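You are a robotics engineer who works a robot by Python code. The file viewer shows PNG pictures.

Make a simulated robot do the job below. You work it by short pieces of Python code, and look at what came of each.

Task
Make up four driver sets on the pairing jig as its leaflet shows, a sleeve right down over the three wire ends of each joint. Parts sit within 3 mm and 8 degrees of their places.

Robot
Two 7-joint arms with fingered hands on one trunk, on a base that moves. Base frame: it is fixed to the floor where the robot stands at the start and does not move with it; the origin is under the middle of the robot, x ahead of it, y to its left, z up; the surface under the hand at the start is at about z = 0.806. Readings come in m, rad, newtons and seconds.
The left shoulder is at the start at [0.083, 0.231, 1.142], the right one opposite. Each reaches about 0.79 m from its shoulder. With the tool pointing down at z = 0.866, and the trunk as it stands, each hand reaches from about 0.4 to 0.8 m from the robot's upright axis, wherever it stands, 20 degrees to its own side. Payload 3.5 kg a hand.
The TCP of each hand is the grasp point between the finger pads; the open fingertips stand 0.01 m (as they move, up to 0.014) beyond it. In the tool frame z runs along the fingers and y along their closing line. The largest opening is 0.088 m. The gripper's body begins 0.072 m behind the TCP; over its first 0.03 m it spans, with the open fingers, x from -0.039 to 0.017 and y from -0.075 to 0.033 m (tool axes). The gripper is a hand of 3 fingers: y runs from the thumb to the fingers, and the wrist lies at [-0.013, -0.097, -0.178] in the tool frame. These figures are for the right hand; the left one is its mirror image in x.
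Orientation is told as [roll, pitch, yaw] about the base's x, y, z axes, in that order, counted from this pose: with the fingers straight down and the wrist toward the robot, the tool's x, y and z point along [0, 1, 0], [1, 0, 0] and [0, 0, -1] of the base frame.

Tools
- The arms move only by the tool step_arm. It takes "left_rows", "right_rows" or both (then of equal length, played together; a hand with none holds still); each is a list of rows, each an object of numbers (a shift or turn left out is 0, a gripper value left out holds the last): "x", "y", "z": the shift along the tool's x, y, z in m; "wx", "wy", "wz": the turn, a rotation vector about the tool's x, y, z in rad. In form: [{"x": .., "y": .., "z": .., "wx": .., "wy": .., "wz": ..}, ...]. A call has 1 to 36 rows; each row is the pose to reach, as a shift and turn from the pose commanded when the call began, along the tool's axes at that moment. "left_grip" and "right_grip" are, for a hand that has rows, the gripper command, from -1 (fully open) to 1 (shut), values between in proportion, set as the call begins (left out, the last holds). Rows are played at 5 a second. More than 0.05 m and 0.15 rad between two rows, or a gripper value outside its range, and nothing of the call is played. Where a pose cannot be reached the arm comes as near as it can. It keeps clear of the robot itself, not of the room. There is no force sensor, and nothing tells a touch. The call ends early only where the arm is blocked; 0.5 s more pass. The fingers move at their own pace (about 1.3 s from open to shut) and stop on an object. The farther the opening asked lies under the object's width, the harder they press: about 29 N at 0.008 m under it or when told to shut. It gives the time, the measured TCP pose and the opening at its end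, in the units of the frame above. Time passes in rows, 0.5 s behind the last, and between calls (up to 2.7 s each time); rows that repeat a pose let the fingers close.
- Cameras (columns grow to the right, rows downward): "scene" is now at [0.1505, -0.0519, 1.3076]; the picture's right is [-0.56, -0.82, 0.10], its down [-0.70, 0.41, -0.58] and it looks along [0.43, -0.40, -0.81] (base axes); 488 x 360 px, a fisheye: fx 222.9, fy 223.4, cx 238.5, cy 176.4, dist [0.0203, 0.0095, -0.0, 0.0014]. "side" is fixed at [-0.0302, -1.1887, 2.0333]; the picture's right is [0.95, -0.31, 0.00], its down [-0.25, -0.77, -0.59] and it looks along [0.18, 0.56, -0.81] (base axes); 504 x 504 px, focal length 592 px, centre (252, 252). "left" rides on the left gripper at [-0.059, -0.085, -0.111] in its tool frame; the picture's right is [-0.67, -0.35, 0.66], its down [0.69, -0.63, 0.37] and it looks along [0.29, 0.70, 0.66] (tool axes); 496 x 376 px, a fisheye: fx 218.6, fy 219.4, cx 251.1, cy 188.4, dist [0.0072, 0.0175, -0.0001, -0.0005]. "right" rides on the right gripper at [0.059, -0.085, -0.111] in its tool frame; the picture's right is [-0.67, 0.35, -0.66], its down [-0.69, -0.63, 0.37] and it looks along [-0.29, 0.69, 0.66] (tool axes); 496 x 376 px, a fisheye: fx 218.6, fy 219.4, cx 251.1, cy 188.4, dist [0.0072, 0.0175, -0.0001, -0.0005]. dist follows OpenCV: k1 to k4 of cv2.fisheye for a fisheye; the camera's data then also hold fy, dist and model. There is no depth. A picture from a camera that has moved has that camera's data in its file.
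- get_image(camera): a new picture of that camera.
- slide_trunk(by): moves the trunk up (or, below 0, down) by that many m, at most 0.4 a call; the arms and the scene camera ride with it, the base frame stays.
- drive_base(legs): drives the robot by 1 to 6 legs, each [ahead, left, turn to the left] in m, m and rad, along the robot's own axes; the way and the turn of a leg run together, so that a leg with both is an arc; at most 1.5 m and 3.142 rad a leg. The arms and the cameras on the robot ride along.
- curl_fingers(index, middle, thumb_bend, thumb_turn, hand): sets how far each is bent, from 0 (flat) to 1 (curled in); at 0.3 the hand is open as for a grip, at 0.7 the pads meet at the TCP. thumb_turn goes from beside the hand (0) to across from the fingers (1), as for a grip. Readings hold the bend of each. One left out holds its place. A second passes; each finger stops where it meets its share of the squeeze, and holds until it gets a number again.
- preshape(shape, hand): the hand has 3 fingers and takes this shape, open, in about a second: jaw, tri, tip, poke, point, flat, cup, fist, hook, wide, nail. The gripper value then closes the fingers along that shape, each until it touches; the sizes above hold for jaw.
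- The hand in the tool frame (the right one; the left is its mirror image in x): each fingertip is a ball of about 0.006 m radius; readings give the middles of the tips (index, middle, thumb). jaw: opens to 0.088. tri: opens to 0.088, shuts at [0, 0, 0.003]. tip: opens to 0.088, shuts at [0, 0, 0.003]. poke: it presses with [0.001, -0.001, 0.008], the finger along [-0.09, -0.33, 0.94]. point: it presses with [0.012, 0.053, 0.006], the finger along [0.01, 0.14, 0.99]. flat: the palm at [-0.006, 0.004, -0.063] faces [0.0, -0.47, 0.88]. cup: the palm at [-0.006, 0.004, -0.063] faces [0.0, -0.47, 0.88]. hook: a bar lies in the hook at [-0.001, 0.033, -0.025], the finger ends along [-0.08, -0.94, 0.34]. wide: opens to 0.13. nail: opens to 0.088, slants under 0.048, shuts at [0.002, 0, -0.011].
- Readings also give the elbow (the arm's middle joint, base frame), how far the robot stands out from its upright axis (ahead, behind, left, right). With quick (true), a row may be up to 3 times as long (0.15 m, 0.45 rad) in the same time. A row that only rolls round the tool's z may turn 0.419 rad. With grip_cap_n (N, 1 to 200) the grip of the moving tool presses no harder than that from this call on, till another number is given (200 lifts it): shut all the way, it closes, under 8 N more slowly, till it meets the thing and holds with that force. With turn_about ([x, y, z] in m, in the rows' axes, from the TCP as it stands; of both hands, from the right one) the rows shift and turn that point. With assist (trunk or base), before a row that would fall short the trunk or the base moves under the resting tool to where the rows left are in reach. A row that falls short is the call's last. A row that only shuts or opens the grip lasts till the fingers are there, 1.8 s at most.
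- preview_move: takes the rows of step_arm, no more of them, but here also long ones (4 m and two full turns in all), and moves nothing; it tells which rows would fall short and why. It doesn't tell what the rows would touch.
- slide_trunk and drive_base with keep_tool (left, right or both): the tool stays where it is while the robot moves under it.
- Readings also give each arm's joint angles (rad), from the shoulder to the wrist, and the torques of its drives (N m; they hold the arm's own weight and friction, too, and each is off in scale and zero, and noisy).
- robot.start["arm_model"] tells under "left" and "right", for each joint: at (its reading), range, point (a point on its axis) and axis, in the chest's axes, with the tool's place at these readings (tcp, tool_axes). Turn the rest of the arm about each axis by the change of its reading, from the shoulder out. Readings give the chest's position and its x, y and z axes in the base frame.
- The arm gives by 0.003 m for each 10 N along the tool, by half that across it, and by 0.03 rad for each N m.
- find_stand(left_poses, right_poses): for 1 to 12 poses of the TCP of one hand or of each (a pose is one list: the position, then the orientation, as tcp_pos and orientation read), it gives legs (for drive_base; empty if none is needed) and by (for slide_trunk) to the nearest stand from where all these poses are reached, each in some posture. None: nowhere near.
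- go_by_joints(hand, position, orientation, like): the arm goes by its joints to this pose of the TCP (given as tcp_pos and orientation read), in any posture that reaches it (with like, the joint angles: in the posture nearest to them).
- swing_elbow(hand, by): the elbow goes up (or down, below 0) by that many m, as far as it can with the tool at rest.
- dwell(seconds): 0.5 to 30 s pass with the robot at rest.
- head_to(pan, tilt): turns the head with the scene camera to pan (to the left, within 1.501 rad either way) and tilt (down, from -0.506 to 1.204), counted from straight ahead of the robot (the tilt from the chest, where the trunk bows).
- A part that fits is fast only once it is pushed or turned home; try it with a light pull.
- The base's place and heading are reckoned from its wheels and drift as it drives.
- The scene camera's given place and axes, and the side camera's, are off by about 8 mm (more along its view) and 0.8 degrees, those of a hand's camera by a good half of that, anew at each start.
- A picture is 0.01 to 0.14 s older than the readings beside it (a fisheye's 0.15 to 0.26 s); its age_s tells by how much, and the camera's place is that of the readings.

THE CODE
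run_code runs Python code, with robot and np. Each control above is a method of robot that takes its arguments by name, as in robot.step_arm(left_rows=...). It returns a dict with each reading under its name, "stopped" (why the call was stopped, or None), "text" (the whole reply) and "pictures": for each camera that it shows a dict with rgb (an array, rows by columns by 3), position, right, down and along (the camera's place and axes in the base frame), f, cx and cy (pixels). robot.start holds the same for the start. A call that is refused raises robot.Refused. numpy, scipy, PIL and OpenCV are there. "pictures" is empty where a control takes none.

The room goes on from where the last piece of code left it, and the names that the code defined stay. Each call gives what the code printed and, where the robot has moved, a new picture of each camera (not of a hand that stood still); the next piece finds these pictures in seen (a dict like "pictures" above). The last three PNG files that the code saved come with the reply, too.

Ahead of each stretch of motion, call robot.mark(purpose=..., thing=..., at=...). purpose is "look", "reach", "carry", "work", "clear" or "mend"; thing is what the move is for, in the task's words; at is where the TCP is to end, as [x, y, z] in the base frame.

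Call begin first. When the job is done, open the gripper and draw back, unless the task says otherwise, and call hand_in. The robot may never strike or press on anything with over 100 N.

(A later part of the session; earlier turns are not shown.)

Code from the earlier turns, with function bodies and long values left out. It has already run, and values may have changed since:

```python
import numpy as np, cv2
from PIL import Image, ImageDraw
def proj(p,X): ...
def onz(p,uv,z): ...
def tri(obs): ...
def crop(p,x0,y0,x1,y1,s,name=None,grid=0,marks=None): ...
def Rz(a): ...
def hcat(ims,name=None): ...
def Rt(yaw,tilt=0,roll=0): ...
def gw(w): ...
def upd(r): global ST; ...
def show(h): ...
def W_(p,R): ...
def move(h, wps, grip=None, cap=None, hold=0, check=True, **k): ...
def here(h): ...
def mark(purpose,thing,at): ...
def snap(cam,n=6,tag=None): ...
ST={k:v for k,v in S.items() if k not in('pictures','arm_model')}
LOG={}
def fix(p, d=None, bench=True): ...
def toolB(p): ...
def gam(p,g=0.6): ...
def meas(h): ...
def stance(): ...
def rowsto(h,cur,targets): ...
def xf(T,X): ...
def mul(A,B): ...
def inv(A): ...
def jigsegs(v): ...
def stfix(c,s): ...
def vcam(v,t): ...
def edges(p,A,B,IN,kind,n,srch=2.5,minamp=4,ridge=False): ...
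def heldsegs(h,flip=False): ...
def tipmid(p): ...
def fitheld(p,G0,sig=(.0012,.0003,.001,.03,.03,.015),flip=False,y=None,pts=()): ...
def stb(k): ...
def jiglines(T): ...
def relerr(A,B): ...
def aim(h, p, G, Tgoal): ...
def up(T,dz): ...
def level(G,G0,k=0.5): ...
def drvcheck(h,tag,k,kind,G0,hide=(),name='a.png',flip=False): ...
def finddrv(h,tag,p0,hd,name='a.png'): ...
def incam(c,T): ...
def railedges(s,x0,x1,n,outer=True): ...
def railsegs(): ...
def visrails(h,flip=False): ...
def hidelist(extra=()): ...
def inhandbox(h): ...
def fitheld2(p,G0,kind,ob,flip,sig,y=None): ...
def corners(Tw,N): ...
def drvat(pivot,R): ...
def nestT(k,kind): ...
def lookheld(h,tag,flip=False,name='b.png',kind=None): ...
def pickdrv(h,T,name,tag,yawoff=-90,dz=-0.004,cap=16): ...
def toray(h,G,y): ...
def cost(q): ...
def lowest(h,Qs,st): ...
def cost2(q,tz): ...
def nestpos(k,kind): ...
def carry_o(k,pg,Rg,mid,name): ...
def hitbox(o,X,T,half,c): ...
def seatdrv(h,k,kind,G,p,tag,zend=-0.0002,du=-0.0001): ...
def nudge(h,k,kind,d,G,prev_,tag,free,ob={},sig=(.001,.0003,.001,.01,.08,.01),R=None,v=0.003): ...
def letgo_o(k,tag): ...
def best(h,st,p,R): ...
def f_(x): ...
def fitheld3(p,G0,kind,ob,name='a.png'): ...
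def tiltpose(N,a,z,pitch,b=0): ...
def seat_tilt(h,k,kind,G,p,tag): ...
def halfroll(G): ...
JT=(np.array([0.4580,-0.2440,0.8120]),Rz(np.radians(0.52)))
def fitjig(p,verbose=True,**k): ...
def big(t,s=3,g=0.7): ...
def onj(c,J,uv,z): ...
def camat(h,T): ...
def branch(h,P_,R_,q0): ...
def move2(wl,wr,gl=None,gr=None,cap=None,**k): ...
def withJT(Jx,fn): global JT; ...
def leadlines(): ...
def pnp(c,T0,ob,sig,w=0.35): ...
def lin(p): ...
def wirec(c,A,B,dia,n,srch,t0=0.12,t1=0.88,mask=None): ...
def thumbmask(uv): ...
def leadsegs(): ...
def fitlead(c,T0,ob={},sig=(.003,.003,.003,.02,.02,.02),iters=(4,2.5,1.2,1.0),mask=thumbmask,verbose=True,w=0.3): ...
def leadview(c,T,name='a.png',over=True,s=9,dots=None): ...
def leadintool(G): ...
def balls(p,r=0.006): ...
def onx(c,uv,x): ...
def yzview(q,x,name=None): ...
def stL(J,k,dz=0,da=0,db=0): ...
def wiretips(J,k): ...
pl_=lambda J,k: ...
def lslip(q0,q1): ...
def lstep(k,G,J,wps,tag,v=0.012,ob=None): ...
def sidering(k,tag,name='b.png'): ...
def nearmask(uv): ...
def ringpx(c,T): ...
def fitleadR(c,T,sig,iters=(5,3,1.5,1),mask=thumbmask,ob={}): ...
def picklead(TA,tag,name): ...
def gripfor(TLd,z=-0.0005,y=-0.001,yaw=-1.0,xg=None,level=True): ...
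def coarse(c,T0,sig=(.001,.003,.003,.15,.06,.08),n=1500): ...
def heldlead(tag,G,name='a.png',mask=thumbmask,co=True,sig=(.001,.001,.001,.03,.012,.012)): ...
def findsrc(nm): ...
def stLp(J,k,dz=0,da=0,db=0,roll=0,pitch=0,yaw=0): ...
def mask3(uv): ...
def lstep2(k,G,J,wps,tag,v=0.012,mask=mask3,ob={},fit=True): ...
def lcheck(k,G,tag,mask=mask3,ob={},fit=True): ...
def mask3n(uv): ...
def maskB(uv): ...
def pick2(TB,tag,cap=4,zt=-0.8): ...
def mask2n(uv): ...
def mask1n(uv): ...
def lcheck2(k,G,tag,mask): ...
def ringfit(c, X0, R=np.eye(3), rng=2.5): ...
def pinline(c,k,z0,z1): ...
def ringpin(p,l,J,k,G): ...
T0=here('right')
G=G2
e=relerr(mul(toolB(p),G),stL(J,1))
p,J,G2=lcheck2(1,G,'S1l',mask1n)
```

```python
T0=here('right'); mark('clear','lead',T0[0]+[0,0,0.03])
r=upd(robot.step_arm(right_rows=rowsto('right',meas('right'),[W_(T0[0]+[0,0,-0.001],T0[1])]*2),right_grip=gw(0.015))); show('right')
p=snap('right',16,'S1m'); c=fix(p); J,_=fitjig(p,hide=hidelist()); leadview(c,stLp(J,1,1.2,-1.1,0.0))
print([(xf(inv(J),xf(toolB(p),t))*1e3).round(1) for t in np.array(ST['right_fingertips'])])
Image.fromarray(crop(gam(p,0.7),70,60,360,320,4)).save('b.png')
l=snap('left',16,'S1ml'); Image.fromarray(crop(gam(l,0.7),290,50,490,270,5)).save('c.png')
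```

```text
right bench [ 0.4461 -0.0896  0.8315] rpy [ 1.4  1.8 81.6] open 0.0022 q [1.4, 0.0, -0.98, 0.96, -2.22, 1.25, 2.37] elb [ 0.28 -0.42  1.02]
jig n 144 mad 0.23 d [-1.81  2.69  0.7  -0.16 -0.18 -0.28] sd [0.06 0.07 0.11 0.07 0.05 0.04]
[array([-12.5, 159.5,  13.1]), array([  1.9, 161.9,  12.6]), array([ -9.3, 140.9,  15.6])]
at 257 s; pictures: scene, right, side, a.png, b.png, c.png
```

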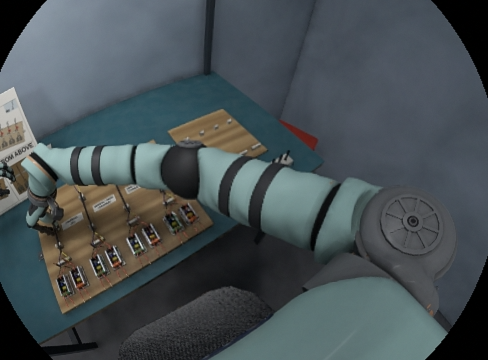

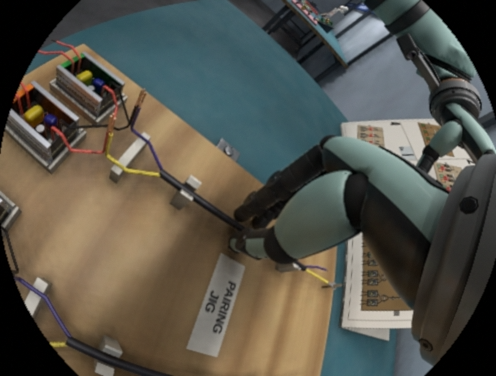

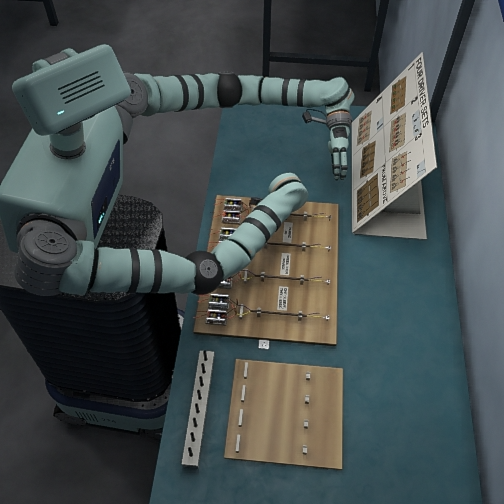

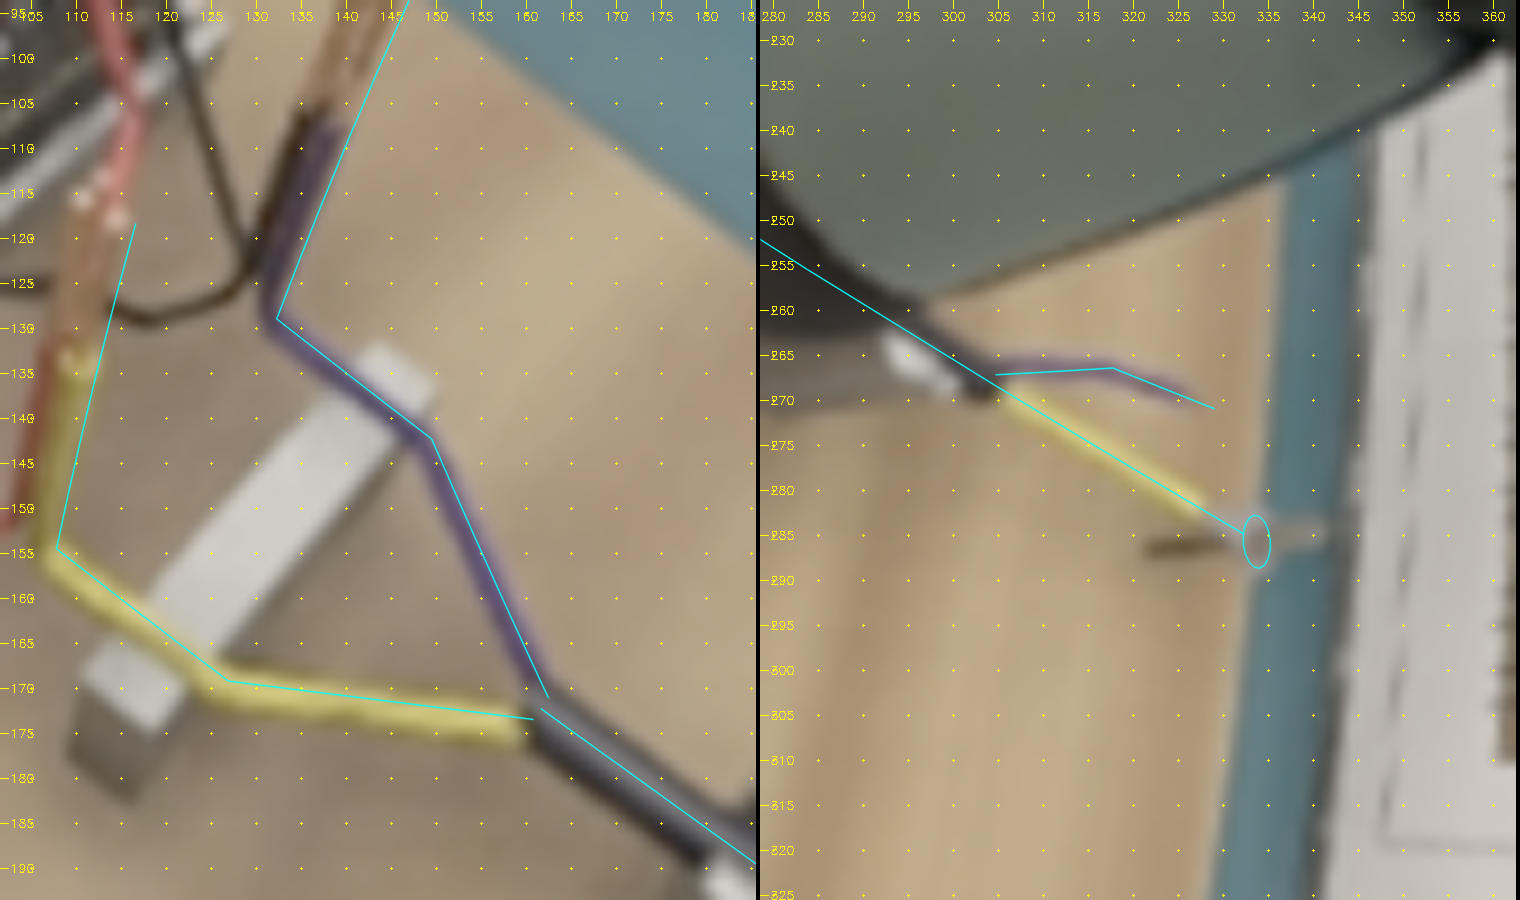

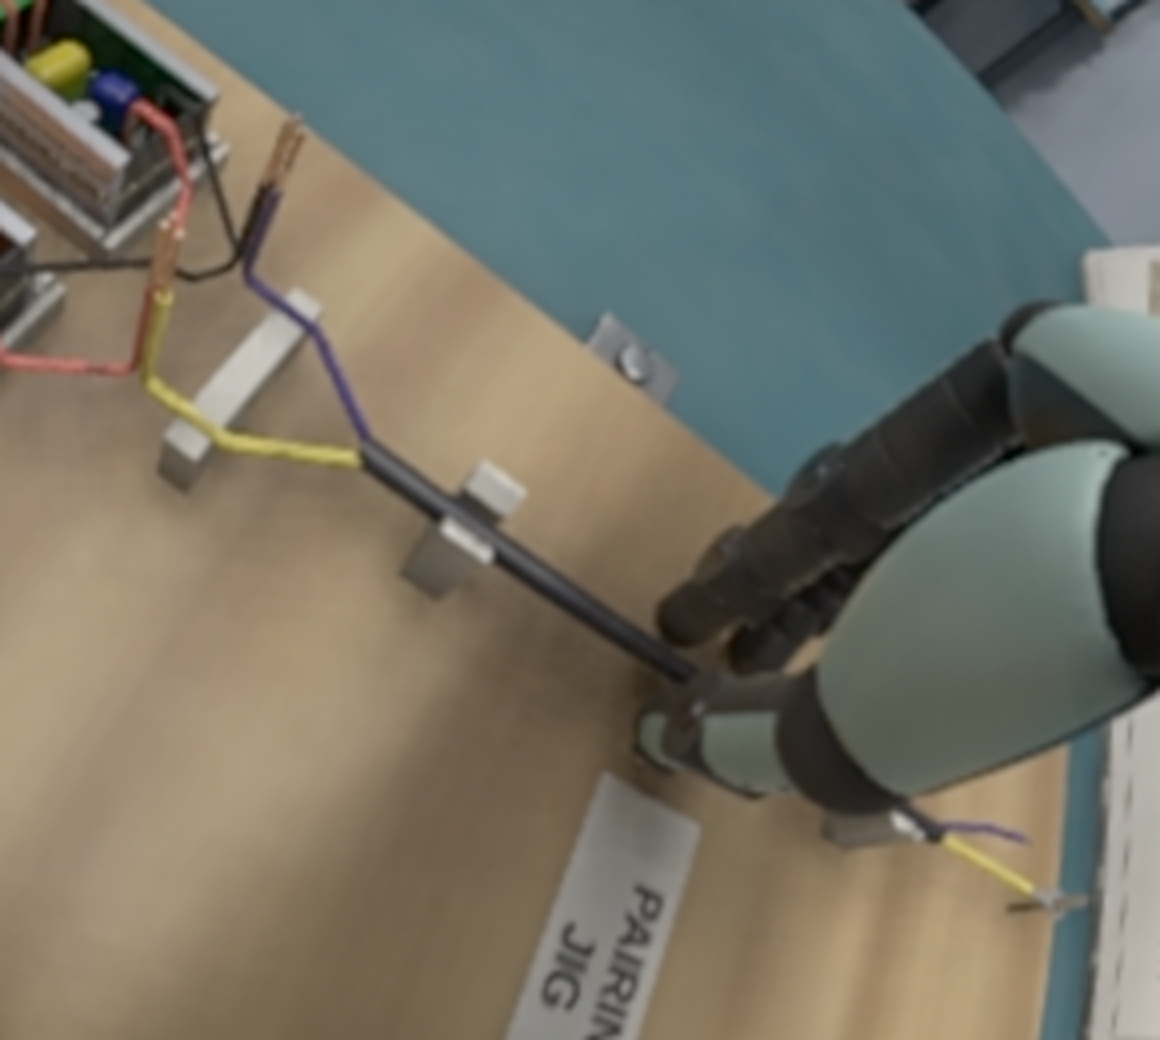

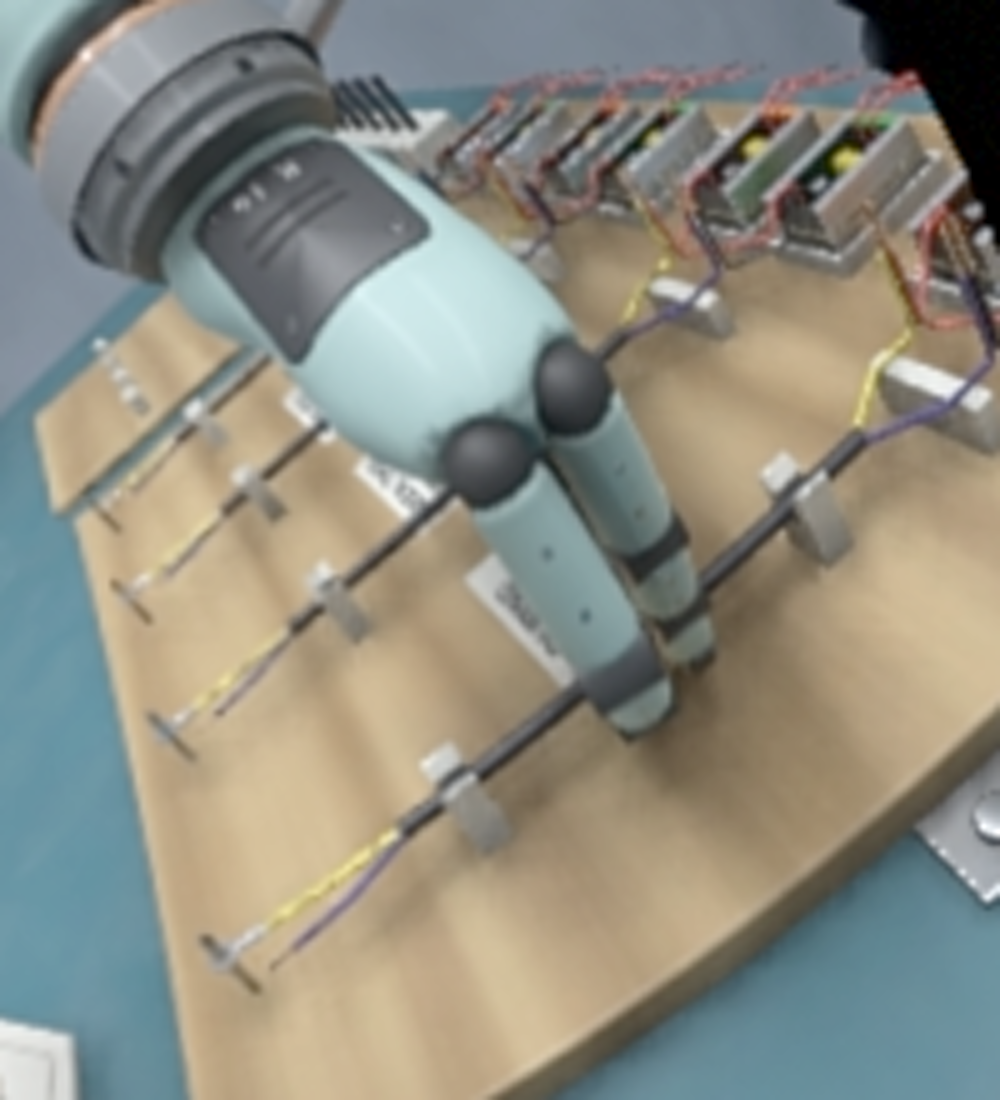

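```python
Image.fromarray(crop(gam(LOG['L3d'],0.55),0,0,200,130,9,grid=10)).save('a.png')
Image.fromarray(crop(gam(LOG['L2a'],0.55),10,0,170,110,10,grid=10)).save('b.png')
print(list(LOG.keys()))
s=snap('side',16,'sd_leads'); Image.fromarray(crop(gam(s,0.7),170,340,230,475,8,grid=10)).save('c.png')
```

```text
['s_left', 's_right', 's_scene', 's_side', 'r1', 'r2', 'r3', 'side3', 'scene3', 'left3', 'r4', 'r5', 'b_right', 'b_left', 'b_scene', 'b_right2', 'l1', 'd6a', 'd6c', 'd6d', 'n5a', 'n5a2', 'n5b', 'n5c', 'n5d', 'r6', 'd1', 'd1a', 'n1a', 'n1b', 'n1c', 'n1d', 'n1e', 'n1f', 'd5', 'd5a', 'n3a', 'n3b0', 'n3c', 'lo1', 'n7a', 'n7b0', 'n7b1', 'n7b2', 'n7c', 'n7d', 'n7e', 'n7f', 'n7g', 'n7h', 'park', 'd2', 'd2a', 'n2a', 'n2b0', 'n2c', 'n2d', 'n2e', 'n2f', 'n2g', 'n2h', 'd4', 'd4aa', 'n4a', 'n4b0', 'n4b1', 'n4c', 'n4d', 'n4e', 'n4f', 'd3', 'd3aa', 'n3_0', 'n3_1', 'n3ob0', 'n3ob1', 'n3oc', 'n3of', 'd8', 'sc_clear', 'sd_clear', 'd8aa', 'n8a', 'n8ob0', 'n8ob1', 'n8oc', 'n8of', 'L4a', 'Lobs0', 'L4b', 'L4c', 'Lobs1', 'L4d', 'L4e', 'L4f', 'L4g', 'S4a', 'sd_S4a', 'Lobs_S4a', 'S4b', 'sd_S4b', 'Lobs_S4b', 'S4c', 'sd_S4c', 'S4d', 'sd_S4d', 'S4e', 'sd_S4e', 'S4f', 'sd_S4f', 'S4g', 'S4h', 'sd_S4h', 'L1a', 'L1b', 'L1c', 'L1d', 'L1e', 'S1a', 'sd_drop', 'Lobs_drop', 'D1a', 'D1b', 'D1c', 'D1c2', 'D1d', 'D1e', 'S3a', 'S3al', 'S3b', 'S3bs', 'S3bl', 'S3c', 'S3cs', 'S3cl', 'S3d', 'S3ds', 'S3dl', 'S3d2', 'S3e', 'S3es', 'S3el', 'S3f', 'S3fs', 'S3fl', 'S3g', 'L2a', 'L2b', 'L2c', 'S2a', 'S2al', 'S2b', 'S2bs', 'S2bl', 'S2c', 'S2cs', 'S2cl', 'S2d', 'S2ds', 'S2dl', 'S2e', 'S2es', 'S2el', 'S2f', 'S2g', 'L3a', 'L3b', 'L3c', 'L3d', 'S1b', 'S1bs', 'S1bl', 'S1c', 'S1cs', 'S1cl', 'S1d', 'S1ds', 'S1dl', 'S1e', 'S1el', 'S1f', 'S1fl', 'S1g', 'S1gl', 'S1h', 'S1hl', 'S1i', 'S1il', 'S1j', 'S1jl', 'S1k', 'S1kl', 'S1l',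 'S1ll', 'S1m', 'S1ml']
at 257 s; pictures: a.png, b.png, c.png
```

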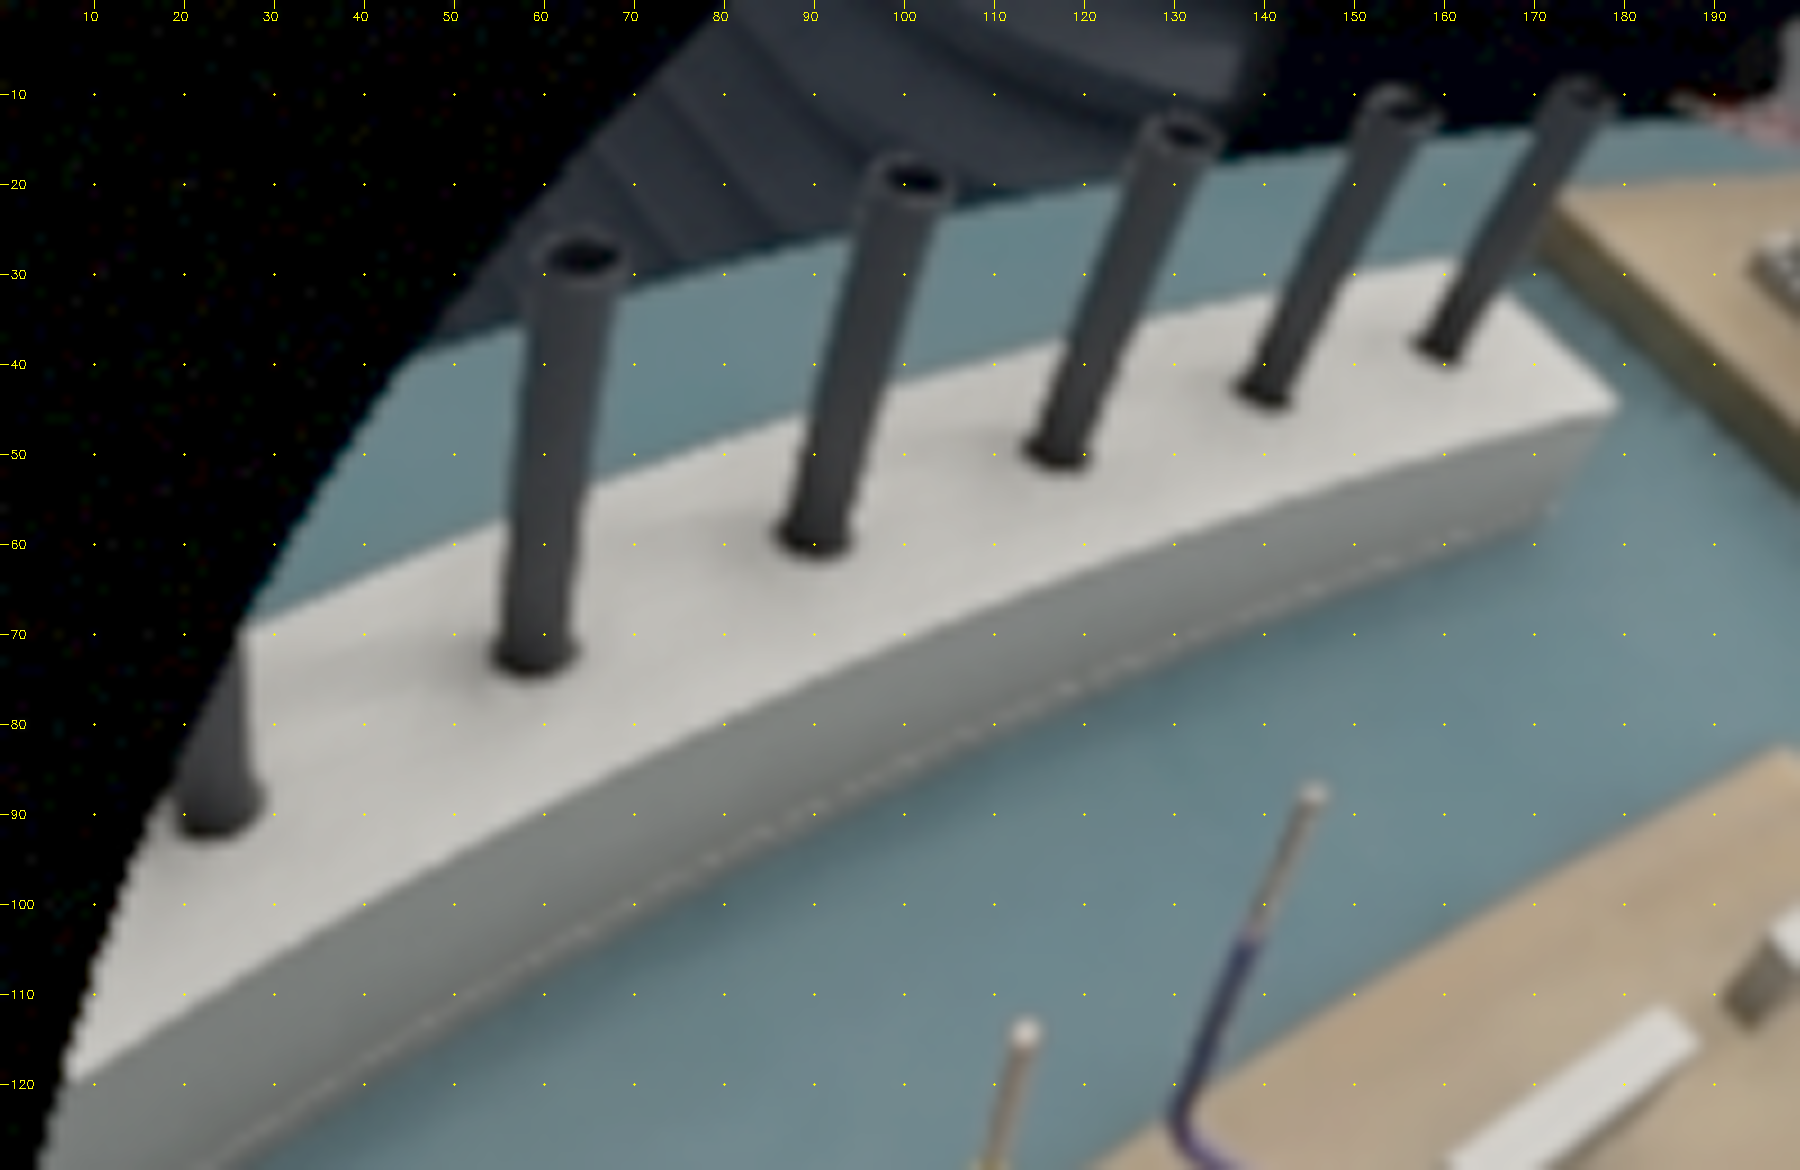

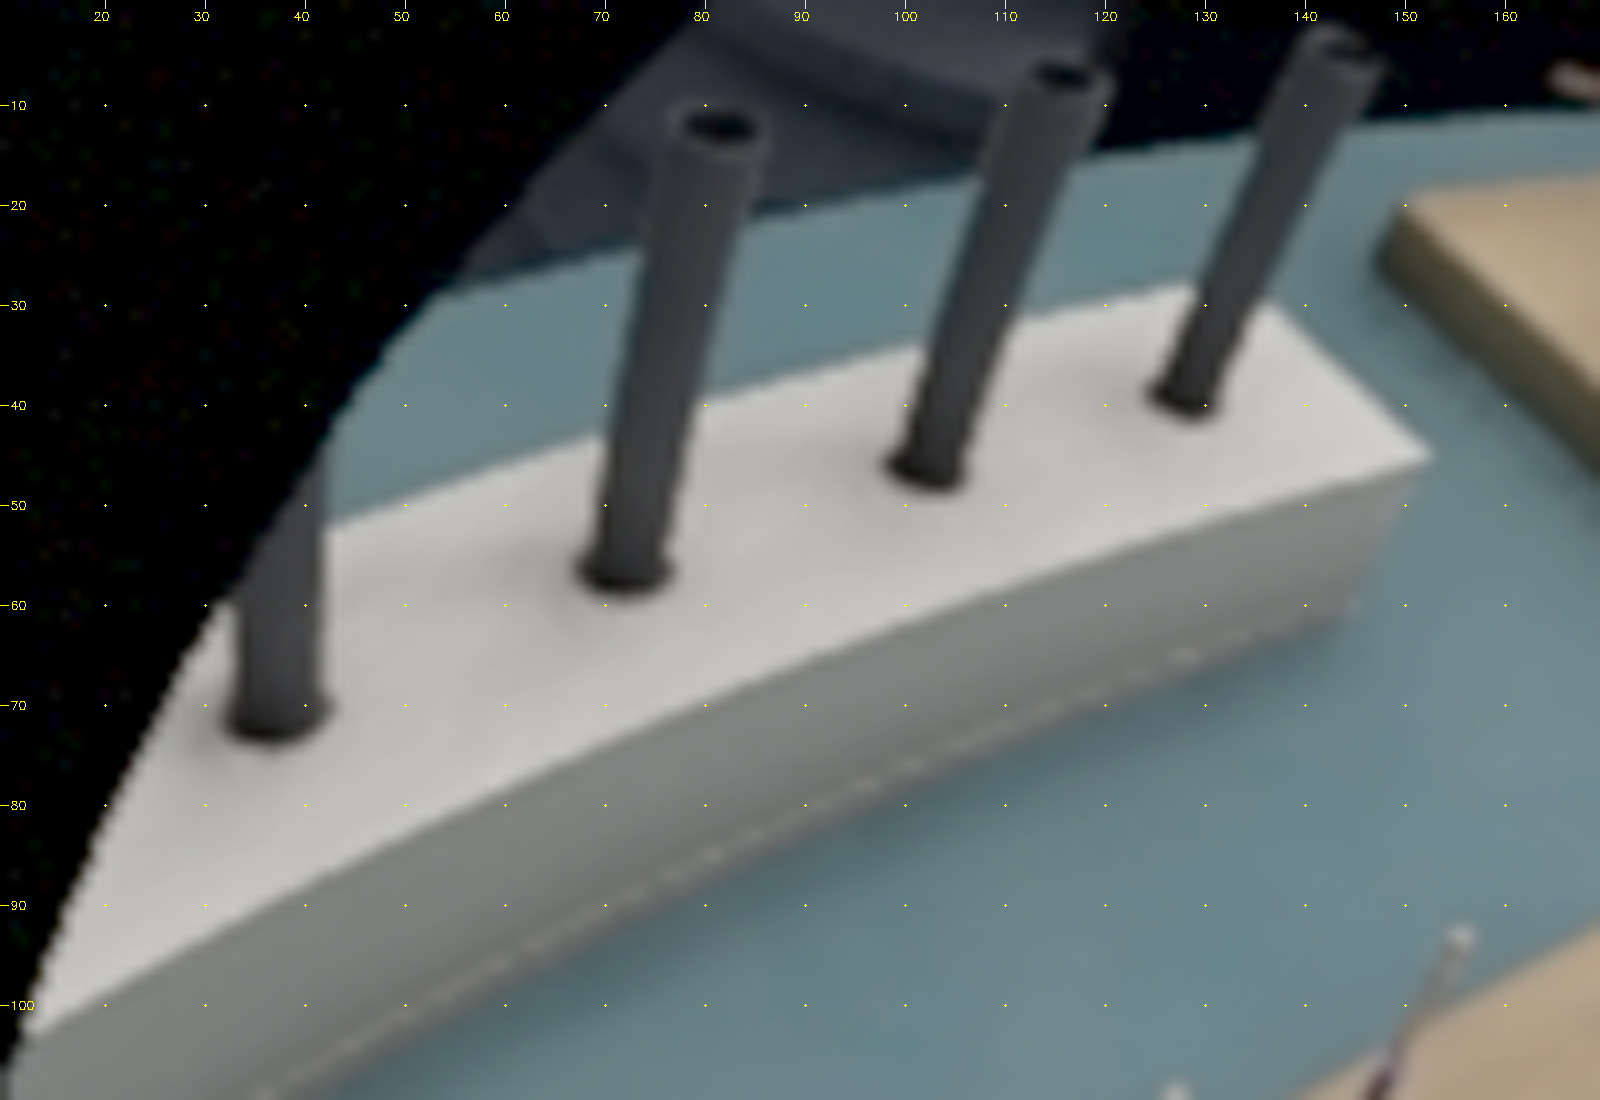

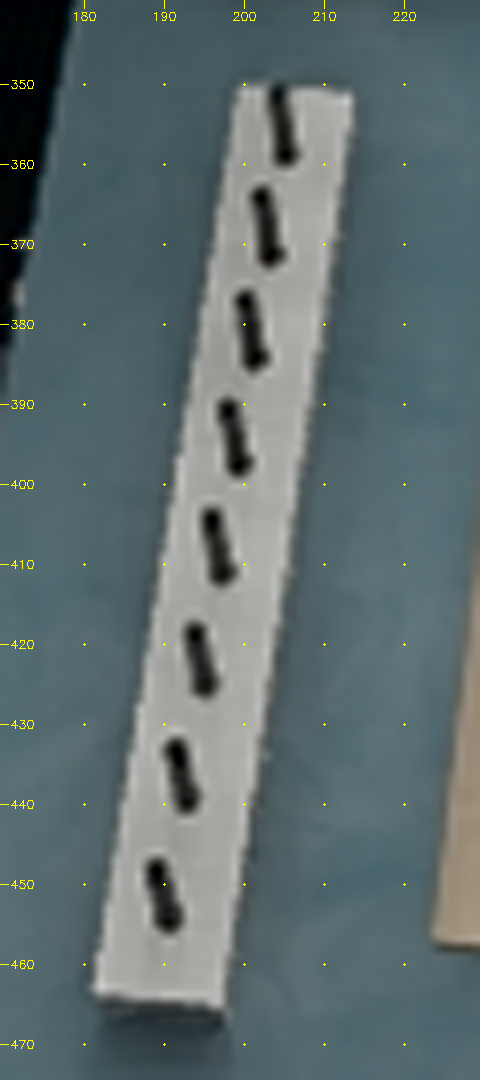

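```python
ims=[]
for t in LOG:
    q=LOG[t]
    if q.get('cam') in('left','right'):
        c_=fix(q); X=np.array([0.68,0.03,0.93]); d=X-c_['position']; u=proj(c_,X)
        if d@c_['along']>0 and 40<u[0]<450 and 40<u[1]<330: ims.append((round(np.linalg.norm(d),3),t,u.round(0).tolist()))
print(sorted(ims)[:15])
Image.fromarray(crop(gam(LOG['sd_leads'],0.9),345,50,445,240,7)).save('a.png')
Image.fromarray(crop(gam(LOG['S3b'],0.9),330,10,496,140,9)).save('b.png')
```

```text
[(np.float64(0.209), 'd3aa', [151.0, 60.0]), (np.float64(0.22), 'd3', [206.0, 97.0]), (np.float64(0.284), 'd4', [230.0, 45.0]), (np.float64(0.289), 'lo1', [121.0, 272.0]), (np.float64(0.322), 'd2a', [89.0, 169.0]), (np.float64(0.332), 'd2', [129.0, 180.0]), (np.float64(0.352), 'S1a', [407.0, 216.0]), (np.float64(0.352), 'S1i', [433.0, 215.0]), (np.float64(0.352), 'S1j', [434.0, 214.0]), (np.float64(0.352), 'S1k', [432.0, 212.0]), (np.float64(0.353), 'S1c', [429.0, 219.0]), (np.float64(0.353), 'S1e', [430.0, 209.0]), (np.float64(0.353), 'S1f', [429.0, 206.0]), (np.float64(0.353), 'S1h', [431.0, 203.0]), (np.float64(0.353), 'S1l', [436.0, 212.0])]
at 257 s; pictures: a.png, b.png
```

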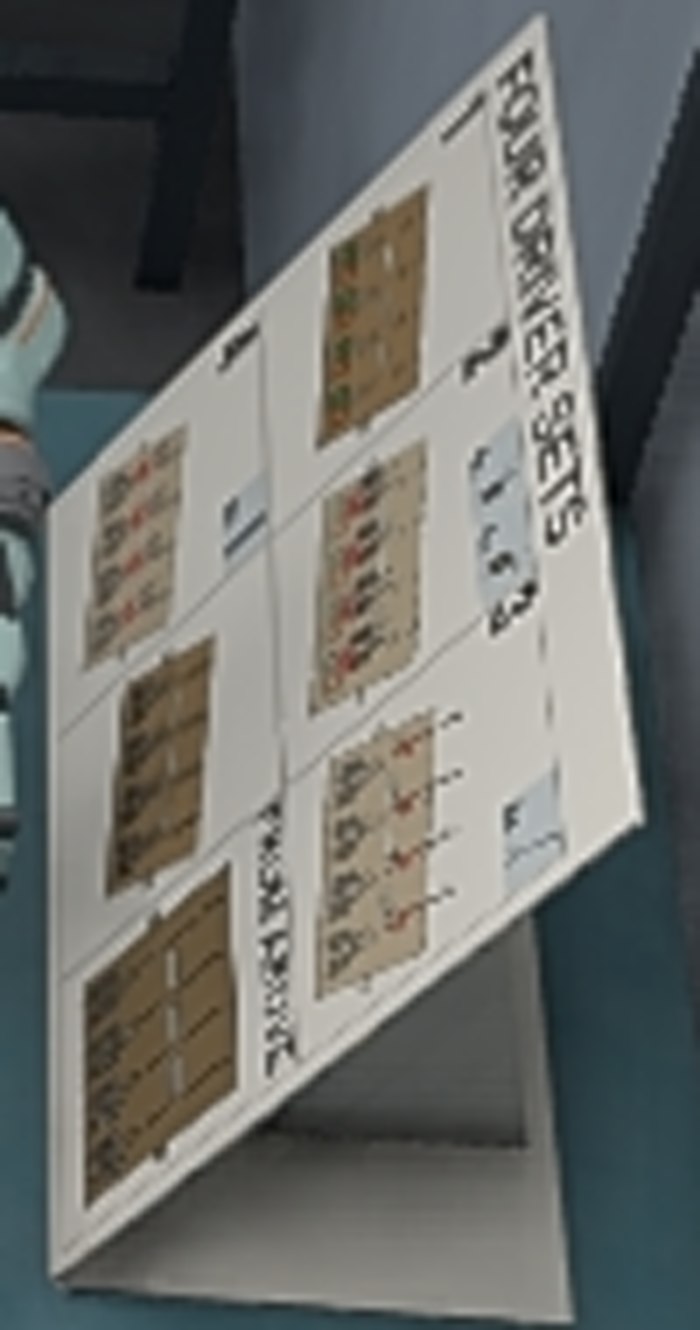

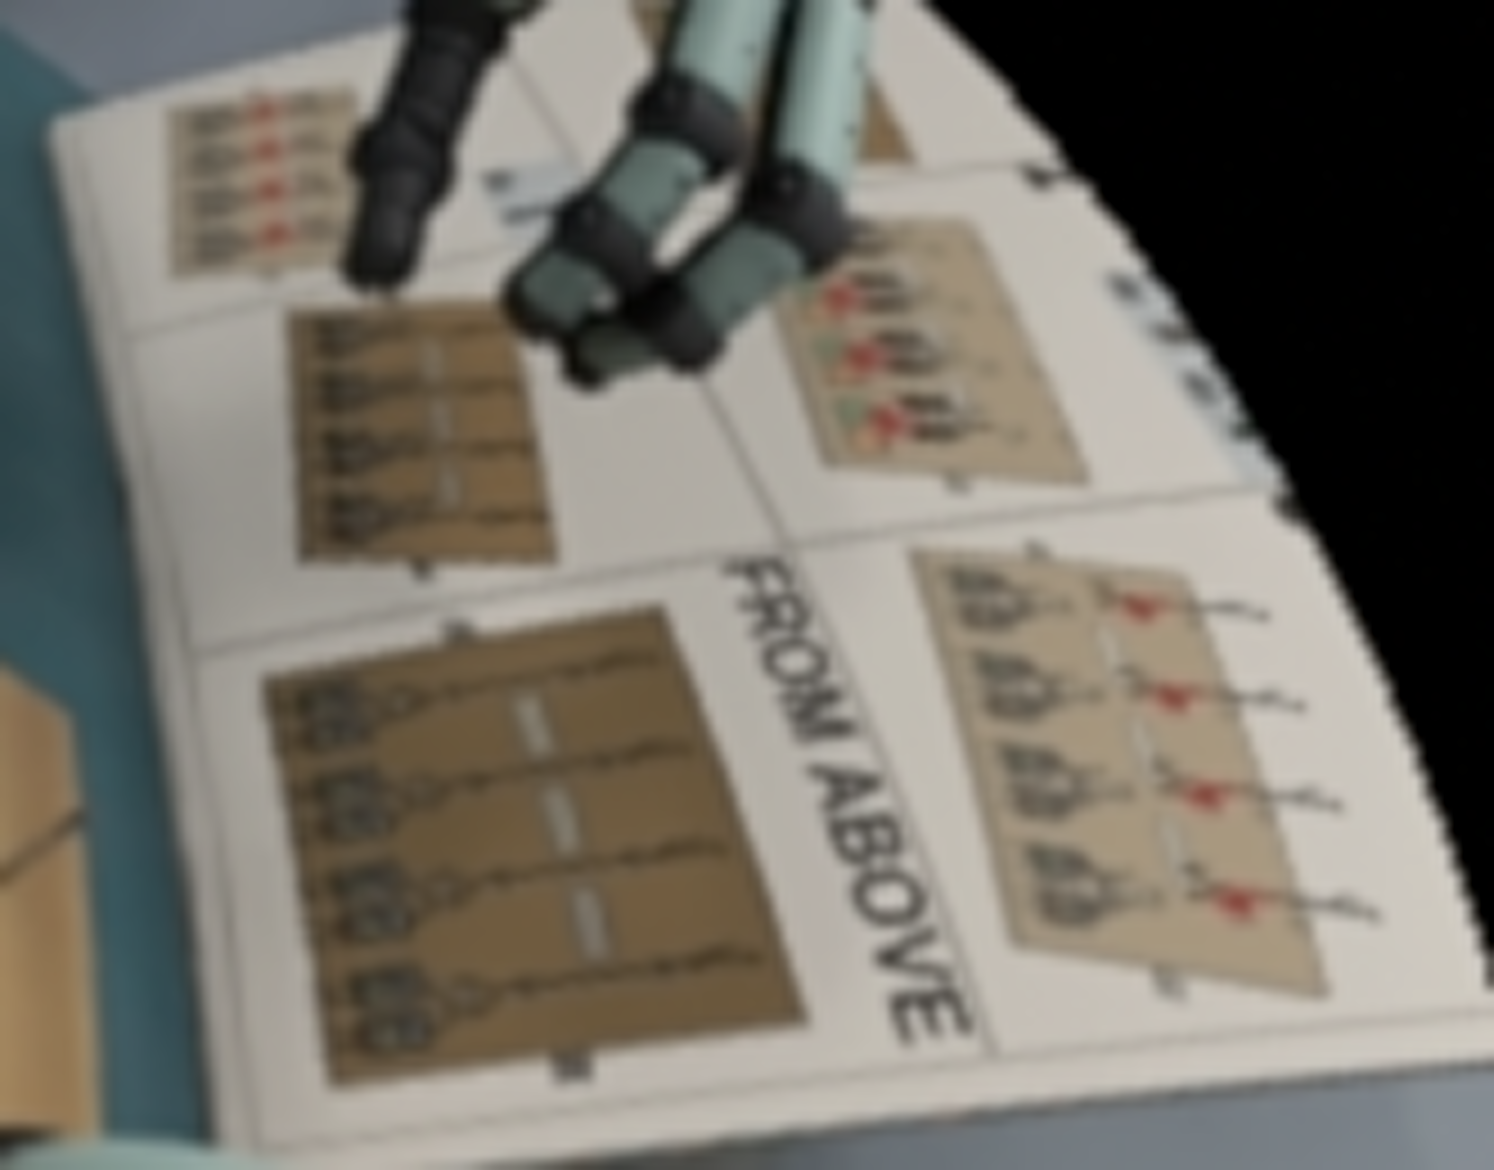

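```python
Image.fromarray(hcat([crop(gam(LOG[t],0.9),0,0,496,376,1) for t in('d3aa','d3','d4')]+[])).save('a.png')
Image.fromarray(hcat([crop(gam(LOG[t],0.9),0,0,496,376,1) for t in('lo1','d2a','d2')]+[])).save('b.png')
```

```text
at 257 s; pictures: a.png, b.png
```

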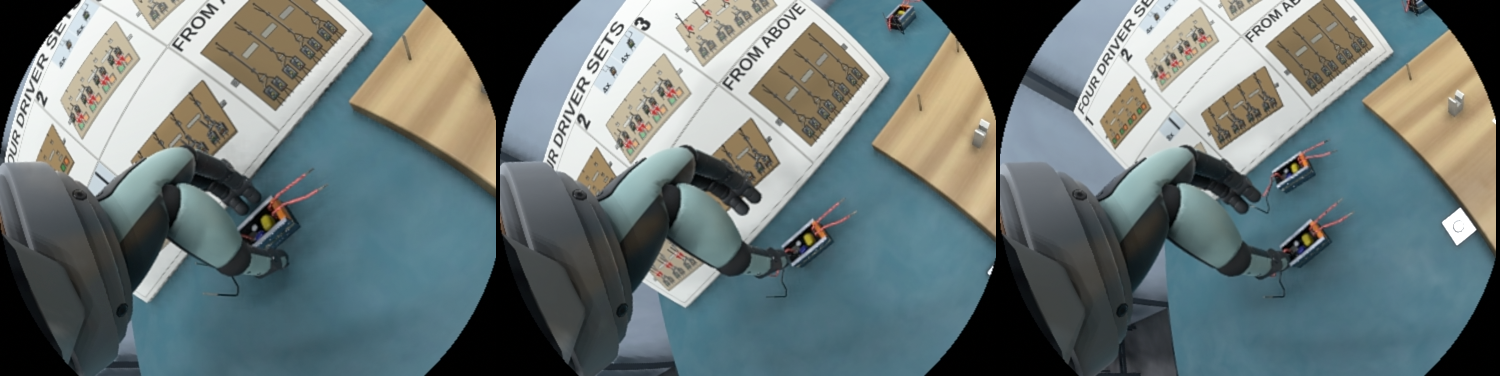

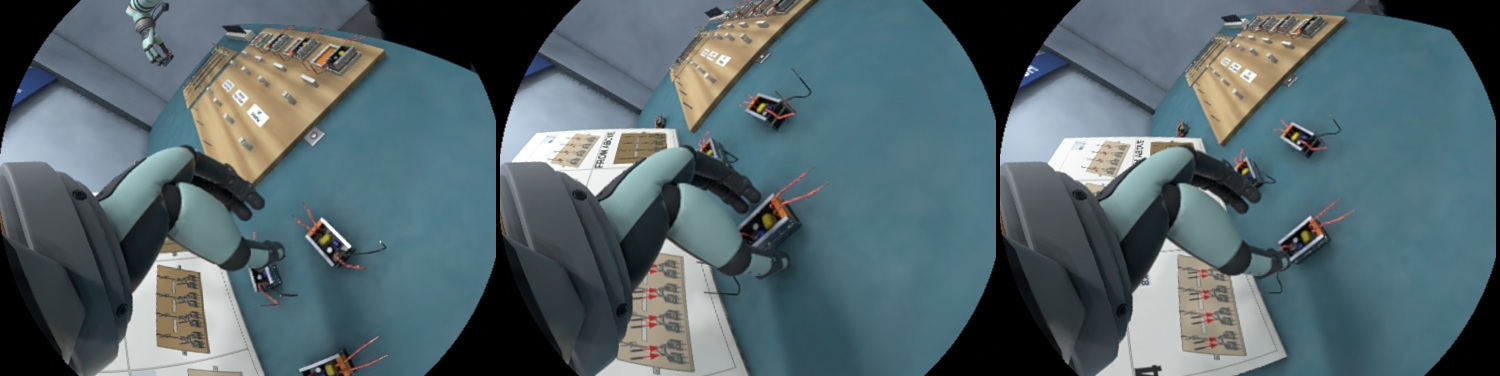

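```python
Image.fromarray(hcat([crop(gam(LOG['d4'],1.0),155,100,195,145,14),crop(gam(LOG['d4'],1.0),195,60,290,155,9)])).save('a.png')
Image.fromarray(hcat([crop(gam(LOG['d2'],1.0),165,245,255,360,8),crop(gam(LOG['lo1'],1.0),145,255,220,360,9)])).save('b.png')
# sleeves: tops and feet by triangulation
ob={0:[('L3d',(175.5,10.5),(159.7,38.3)),('L2a',(143.3,4.6),(127.9,39.3))],1:[('L3d',(155.3,11.8),(140,43)),('L2a',(115.8,7),(102.2,46.2))],2:[('L3d',(131,14.7),(117,49.7)),('L2a',(81.6,12.2),(71.9,56.3))]}
for i,o in ob.items():
    for j in(1,2):
        X,res=tri([(fix(LOG[t[0]]),t[j]) for t in o]); print(i,j,X.round(4),res)
c_=fix(LOG['L3d'])
for u in [(159.7,38.3),(140,43),(117,49.7),(90,59),(58.8,72),(24,88.5)]: print(onz(c_,u,0.82).round(4))
```

```text
0 1 [ 0.301  -0.5258  0.8627] [array([-0.23,  0.67]), array([ 0.25, -0.82])]
0 2 [ 0.3033 -0.528   0.8274] [array([-0.07,  0.71]), array([ 0.06, -0.85])]
1 1 [ 0.2995 -0.5533  0.8615] [array([-0.19,  0.68]), array([ 0.19, -0.85])]
1 2 [ 0.3021 -0.5558  0.8261] [array([-0.04,  0.72]), array([ 0.01, -0.87])]
2 1 [ 0.3003 -0.5835  0.8617] [array([-0.15,  0.7 ]), array([ 0.13, -0.89])]
2 2 [ 0.3021 -0.5852  0.8258] [array([0.  , 0.73]), array([-0.05, -0.88])]
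[ 0.2953 -0.5156  0.82  ]
[ 0.2954 -0.5471  0.82  ]
[ 0.2958 -0.5784  0.82  ]
[ 0.2962 -0.6096  0.82  ]
[ 0.2967 -0.6408  0.82  ]
[ 0.2964 -0.6713  0.82  ]
at 257 s; pictures: a.png, b.png
```

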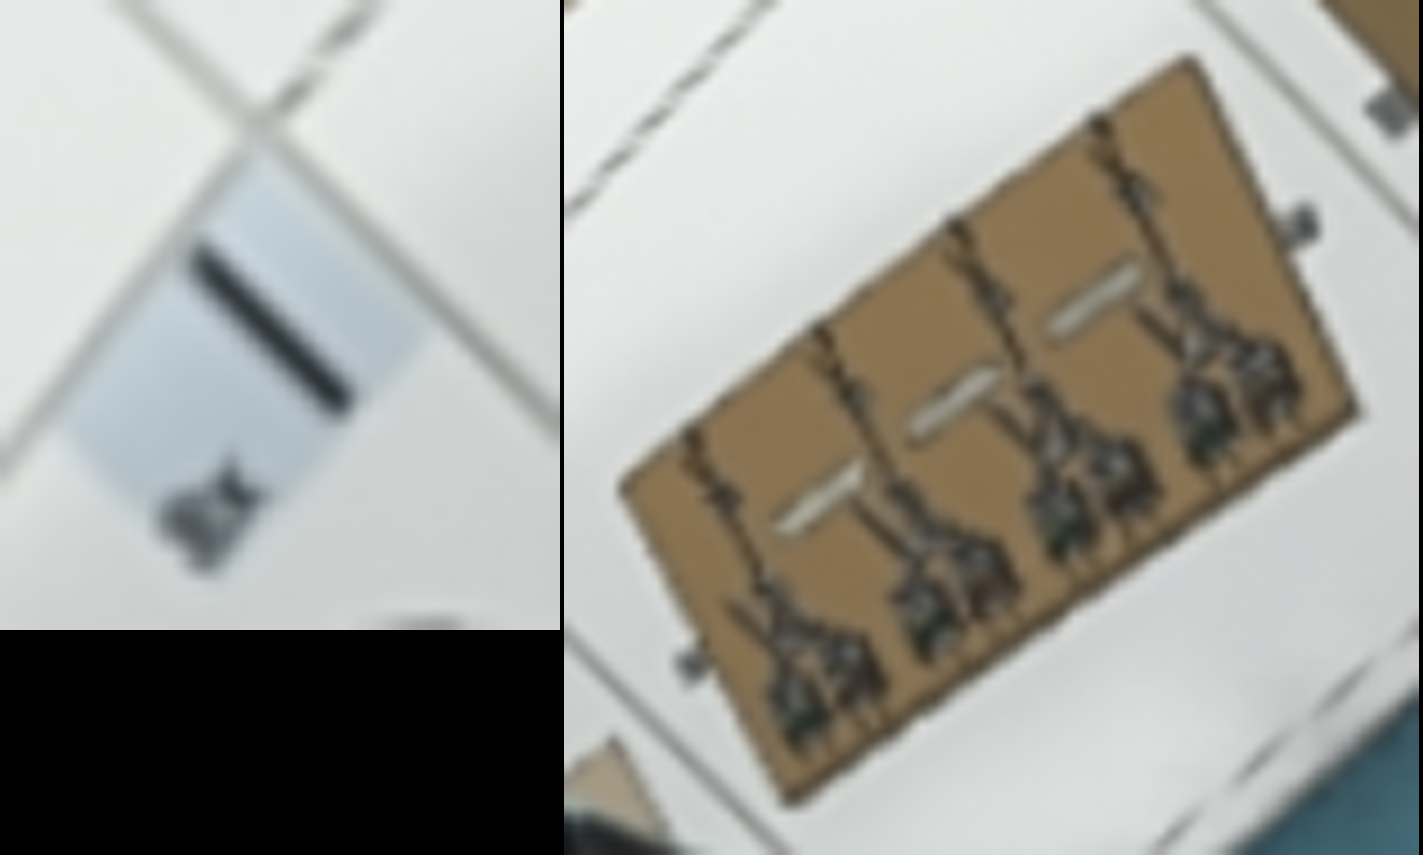

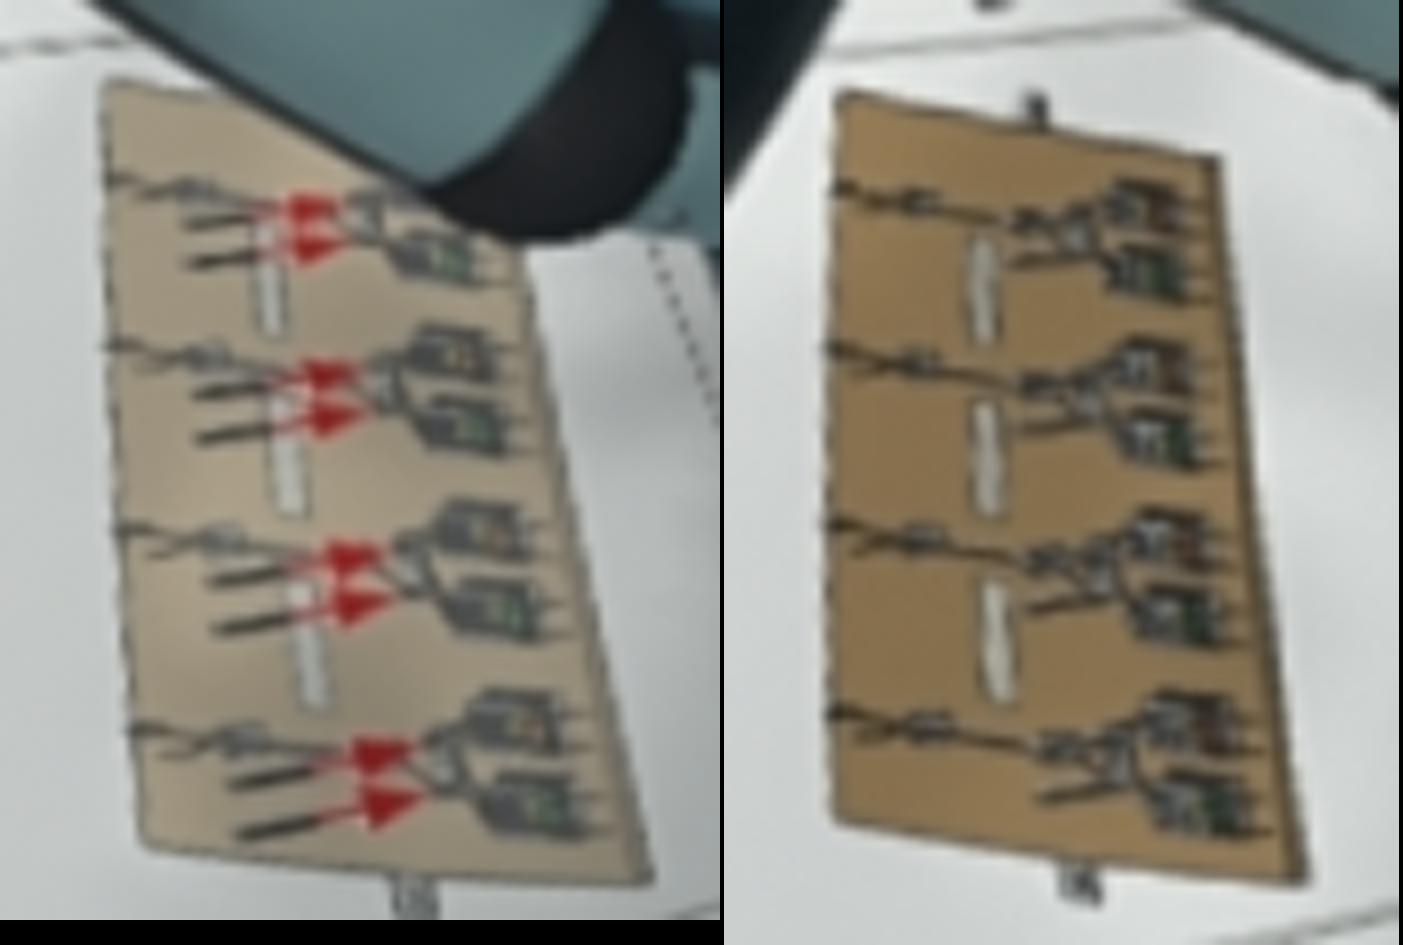

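```python
st=stance(); print(st); show('left'); show('right')
JC={(k,s):xf(JT,np.array([-0.1051,stb(k)+s*0.012,0.0467])) for k in(1,2,3,4) for s in(1,-1)}
SL=[np.array([0.296,-0.5156-0.0312*i,0.858]) for i in range(8)]
for yaw in(0,20,35,50,65,80):
    row=[]
    for X in [JC[(1,1)]+[0,0,0.045],JC[(1,1)]+[0,0,0.012],JC[(2,1)]+[0,0,0.03],JC[(4,-1)]+[0,0,0.03],SL[0]-[0,0,0.005],SL[3]-[0,0,0.005],SL[7]-[0,0,0.005]]:
        b=best('right',st,X,Rt(yaw)); row.append(None if b is None else round(float(b[1]),2))
    print(yaw,row)
for yaw in (50,):
  for X in [JC[(1,1)]+[0,0,0.03],JC[(4,-1)]+[0,0,0.03],SL[0],SL[7]]: print(best('right',st,X,Rt(yaw))[0].round(2))
cL=fix(LOG['S1ml']); print('left cam',cL['position'].round(3))
findsrc('sols'); findsrc('margin')
```

```text
(np.float64(-0.05752953456039008), np.float64(-0.26065799940394097), np.float64(-3.6019741662795153))
left bench [ 0.5682 -0.0315  0.9273] rpy [ -0.2 -30.1 -79.8] open 0.0288 q [0.98, 0.93, -0.43, 1.03, 2.64, -1.59, -0.87] elb [0.26 0.15 1.02]
right bench [ 0.4461 -0.0896  0.8315] rpy [ 1.4  1.8 81.6] open 0.0022 q [1.4, 0.0, -0.98, 0.96, -2.22, 1.25, 2.37] elb [ 0.28 -0.42  1.02]
0 [0.39, 0.36, 0.59, 0.13, None, 0.08, 0.38]
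20 [0.5, 0.47, 0.58, 0.14, None, 0.17, 0.49]
35 [0.57, 0.54, 0.56, 0.19, 0.08, 0.26, 0.58]
50 [0.63, 0.6, 0.58, 0.26, 0.17, 0.36, 0.74]
65 [0.66, 0.63, 0.63, 0.35, 0.26, 0.45, 0.83]
80 [0.67, 0.64, 0.71, 0.45, 0.35, 0.54, 0.92]
[ 1.83  0.21 -1.55  1.62  1.3  -1.07  1.41]
[ 0.7   0.84 -0.48  2.25  1.53 -1.66  0.68]
[ 0.21  1.14 -0.16  2.35  1.62 -1.35  0.28]
[-0.36  1.9  -0.05  1.77 -0.69  0.76  1.5 ]
left cam [0.487 0.091 0.984]
code9 def sols(h,st,p,R,dz=0,n=48):
    pc,Rc=chest_local(st,p,R,dz); Q,E=allik(h,pc,Rc,n)
    if not len(Q): return Q,E
    El=E@CR.T+Cp+[0,0,dz]; sg=1 if h=='left' else -1
    ok=(El[:,2]>0.95)&((sg*El[:,1]>0.24)|(El[:,0]>0.25))
    return Q[ok],El[ok]

lib3.py def margin(h,Q):
    r=AMn[h]['rng']; return np.minimum(Q-r[:,0],r[:,1]-Q).min(-1)

code9 def margin(h,Q):
    r=AMn[h]['rng']; return np.minimum(Q-r[:,0],r[:,1]-Q).min(-1)
at 257 s; pictures: none, as the robot has not moved
```

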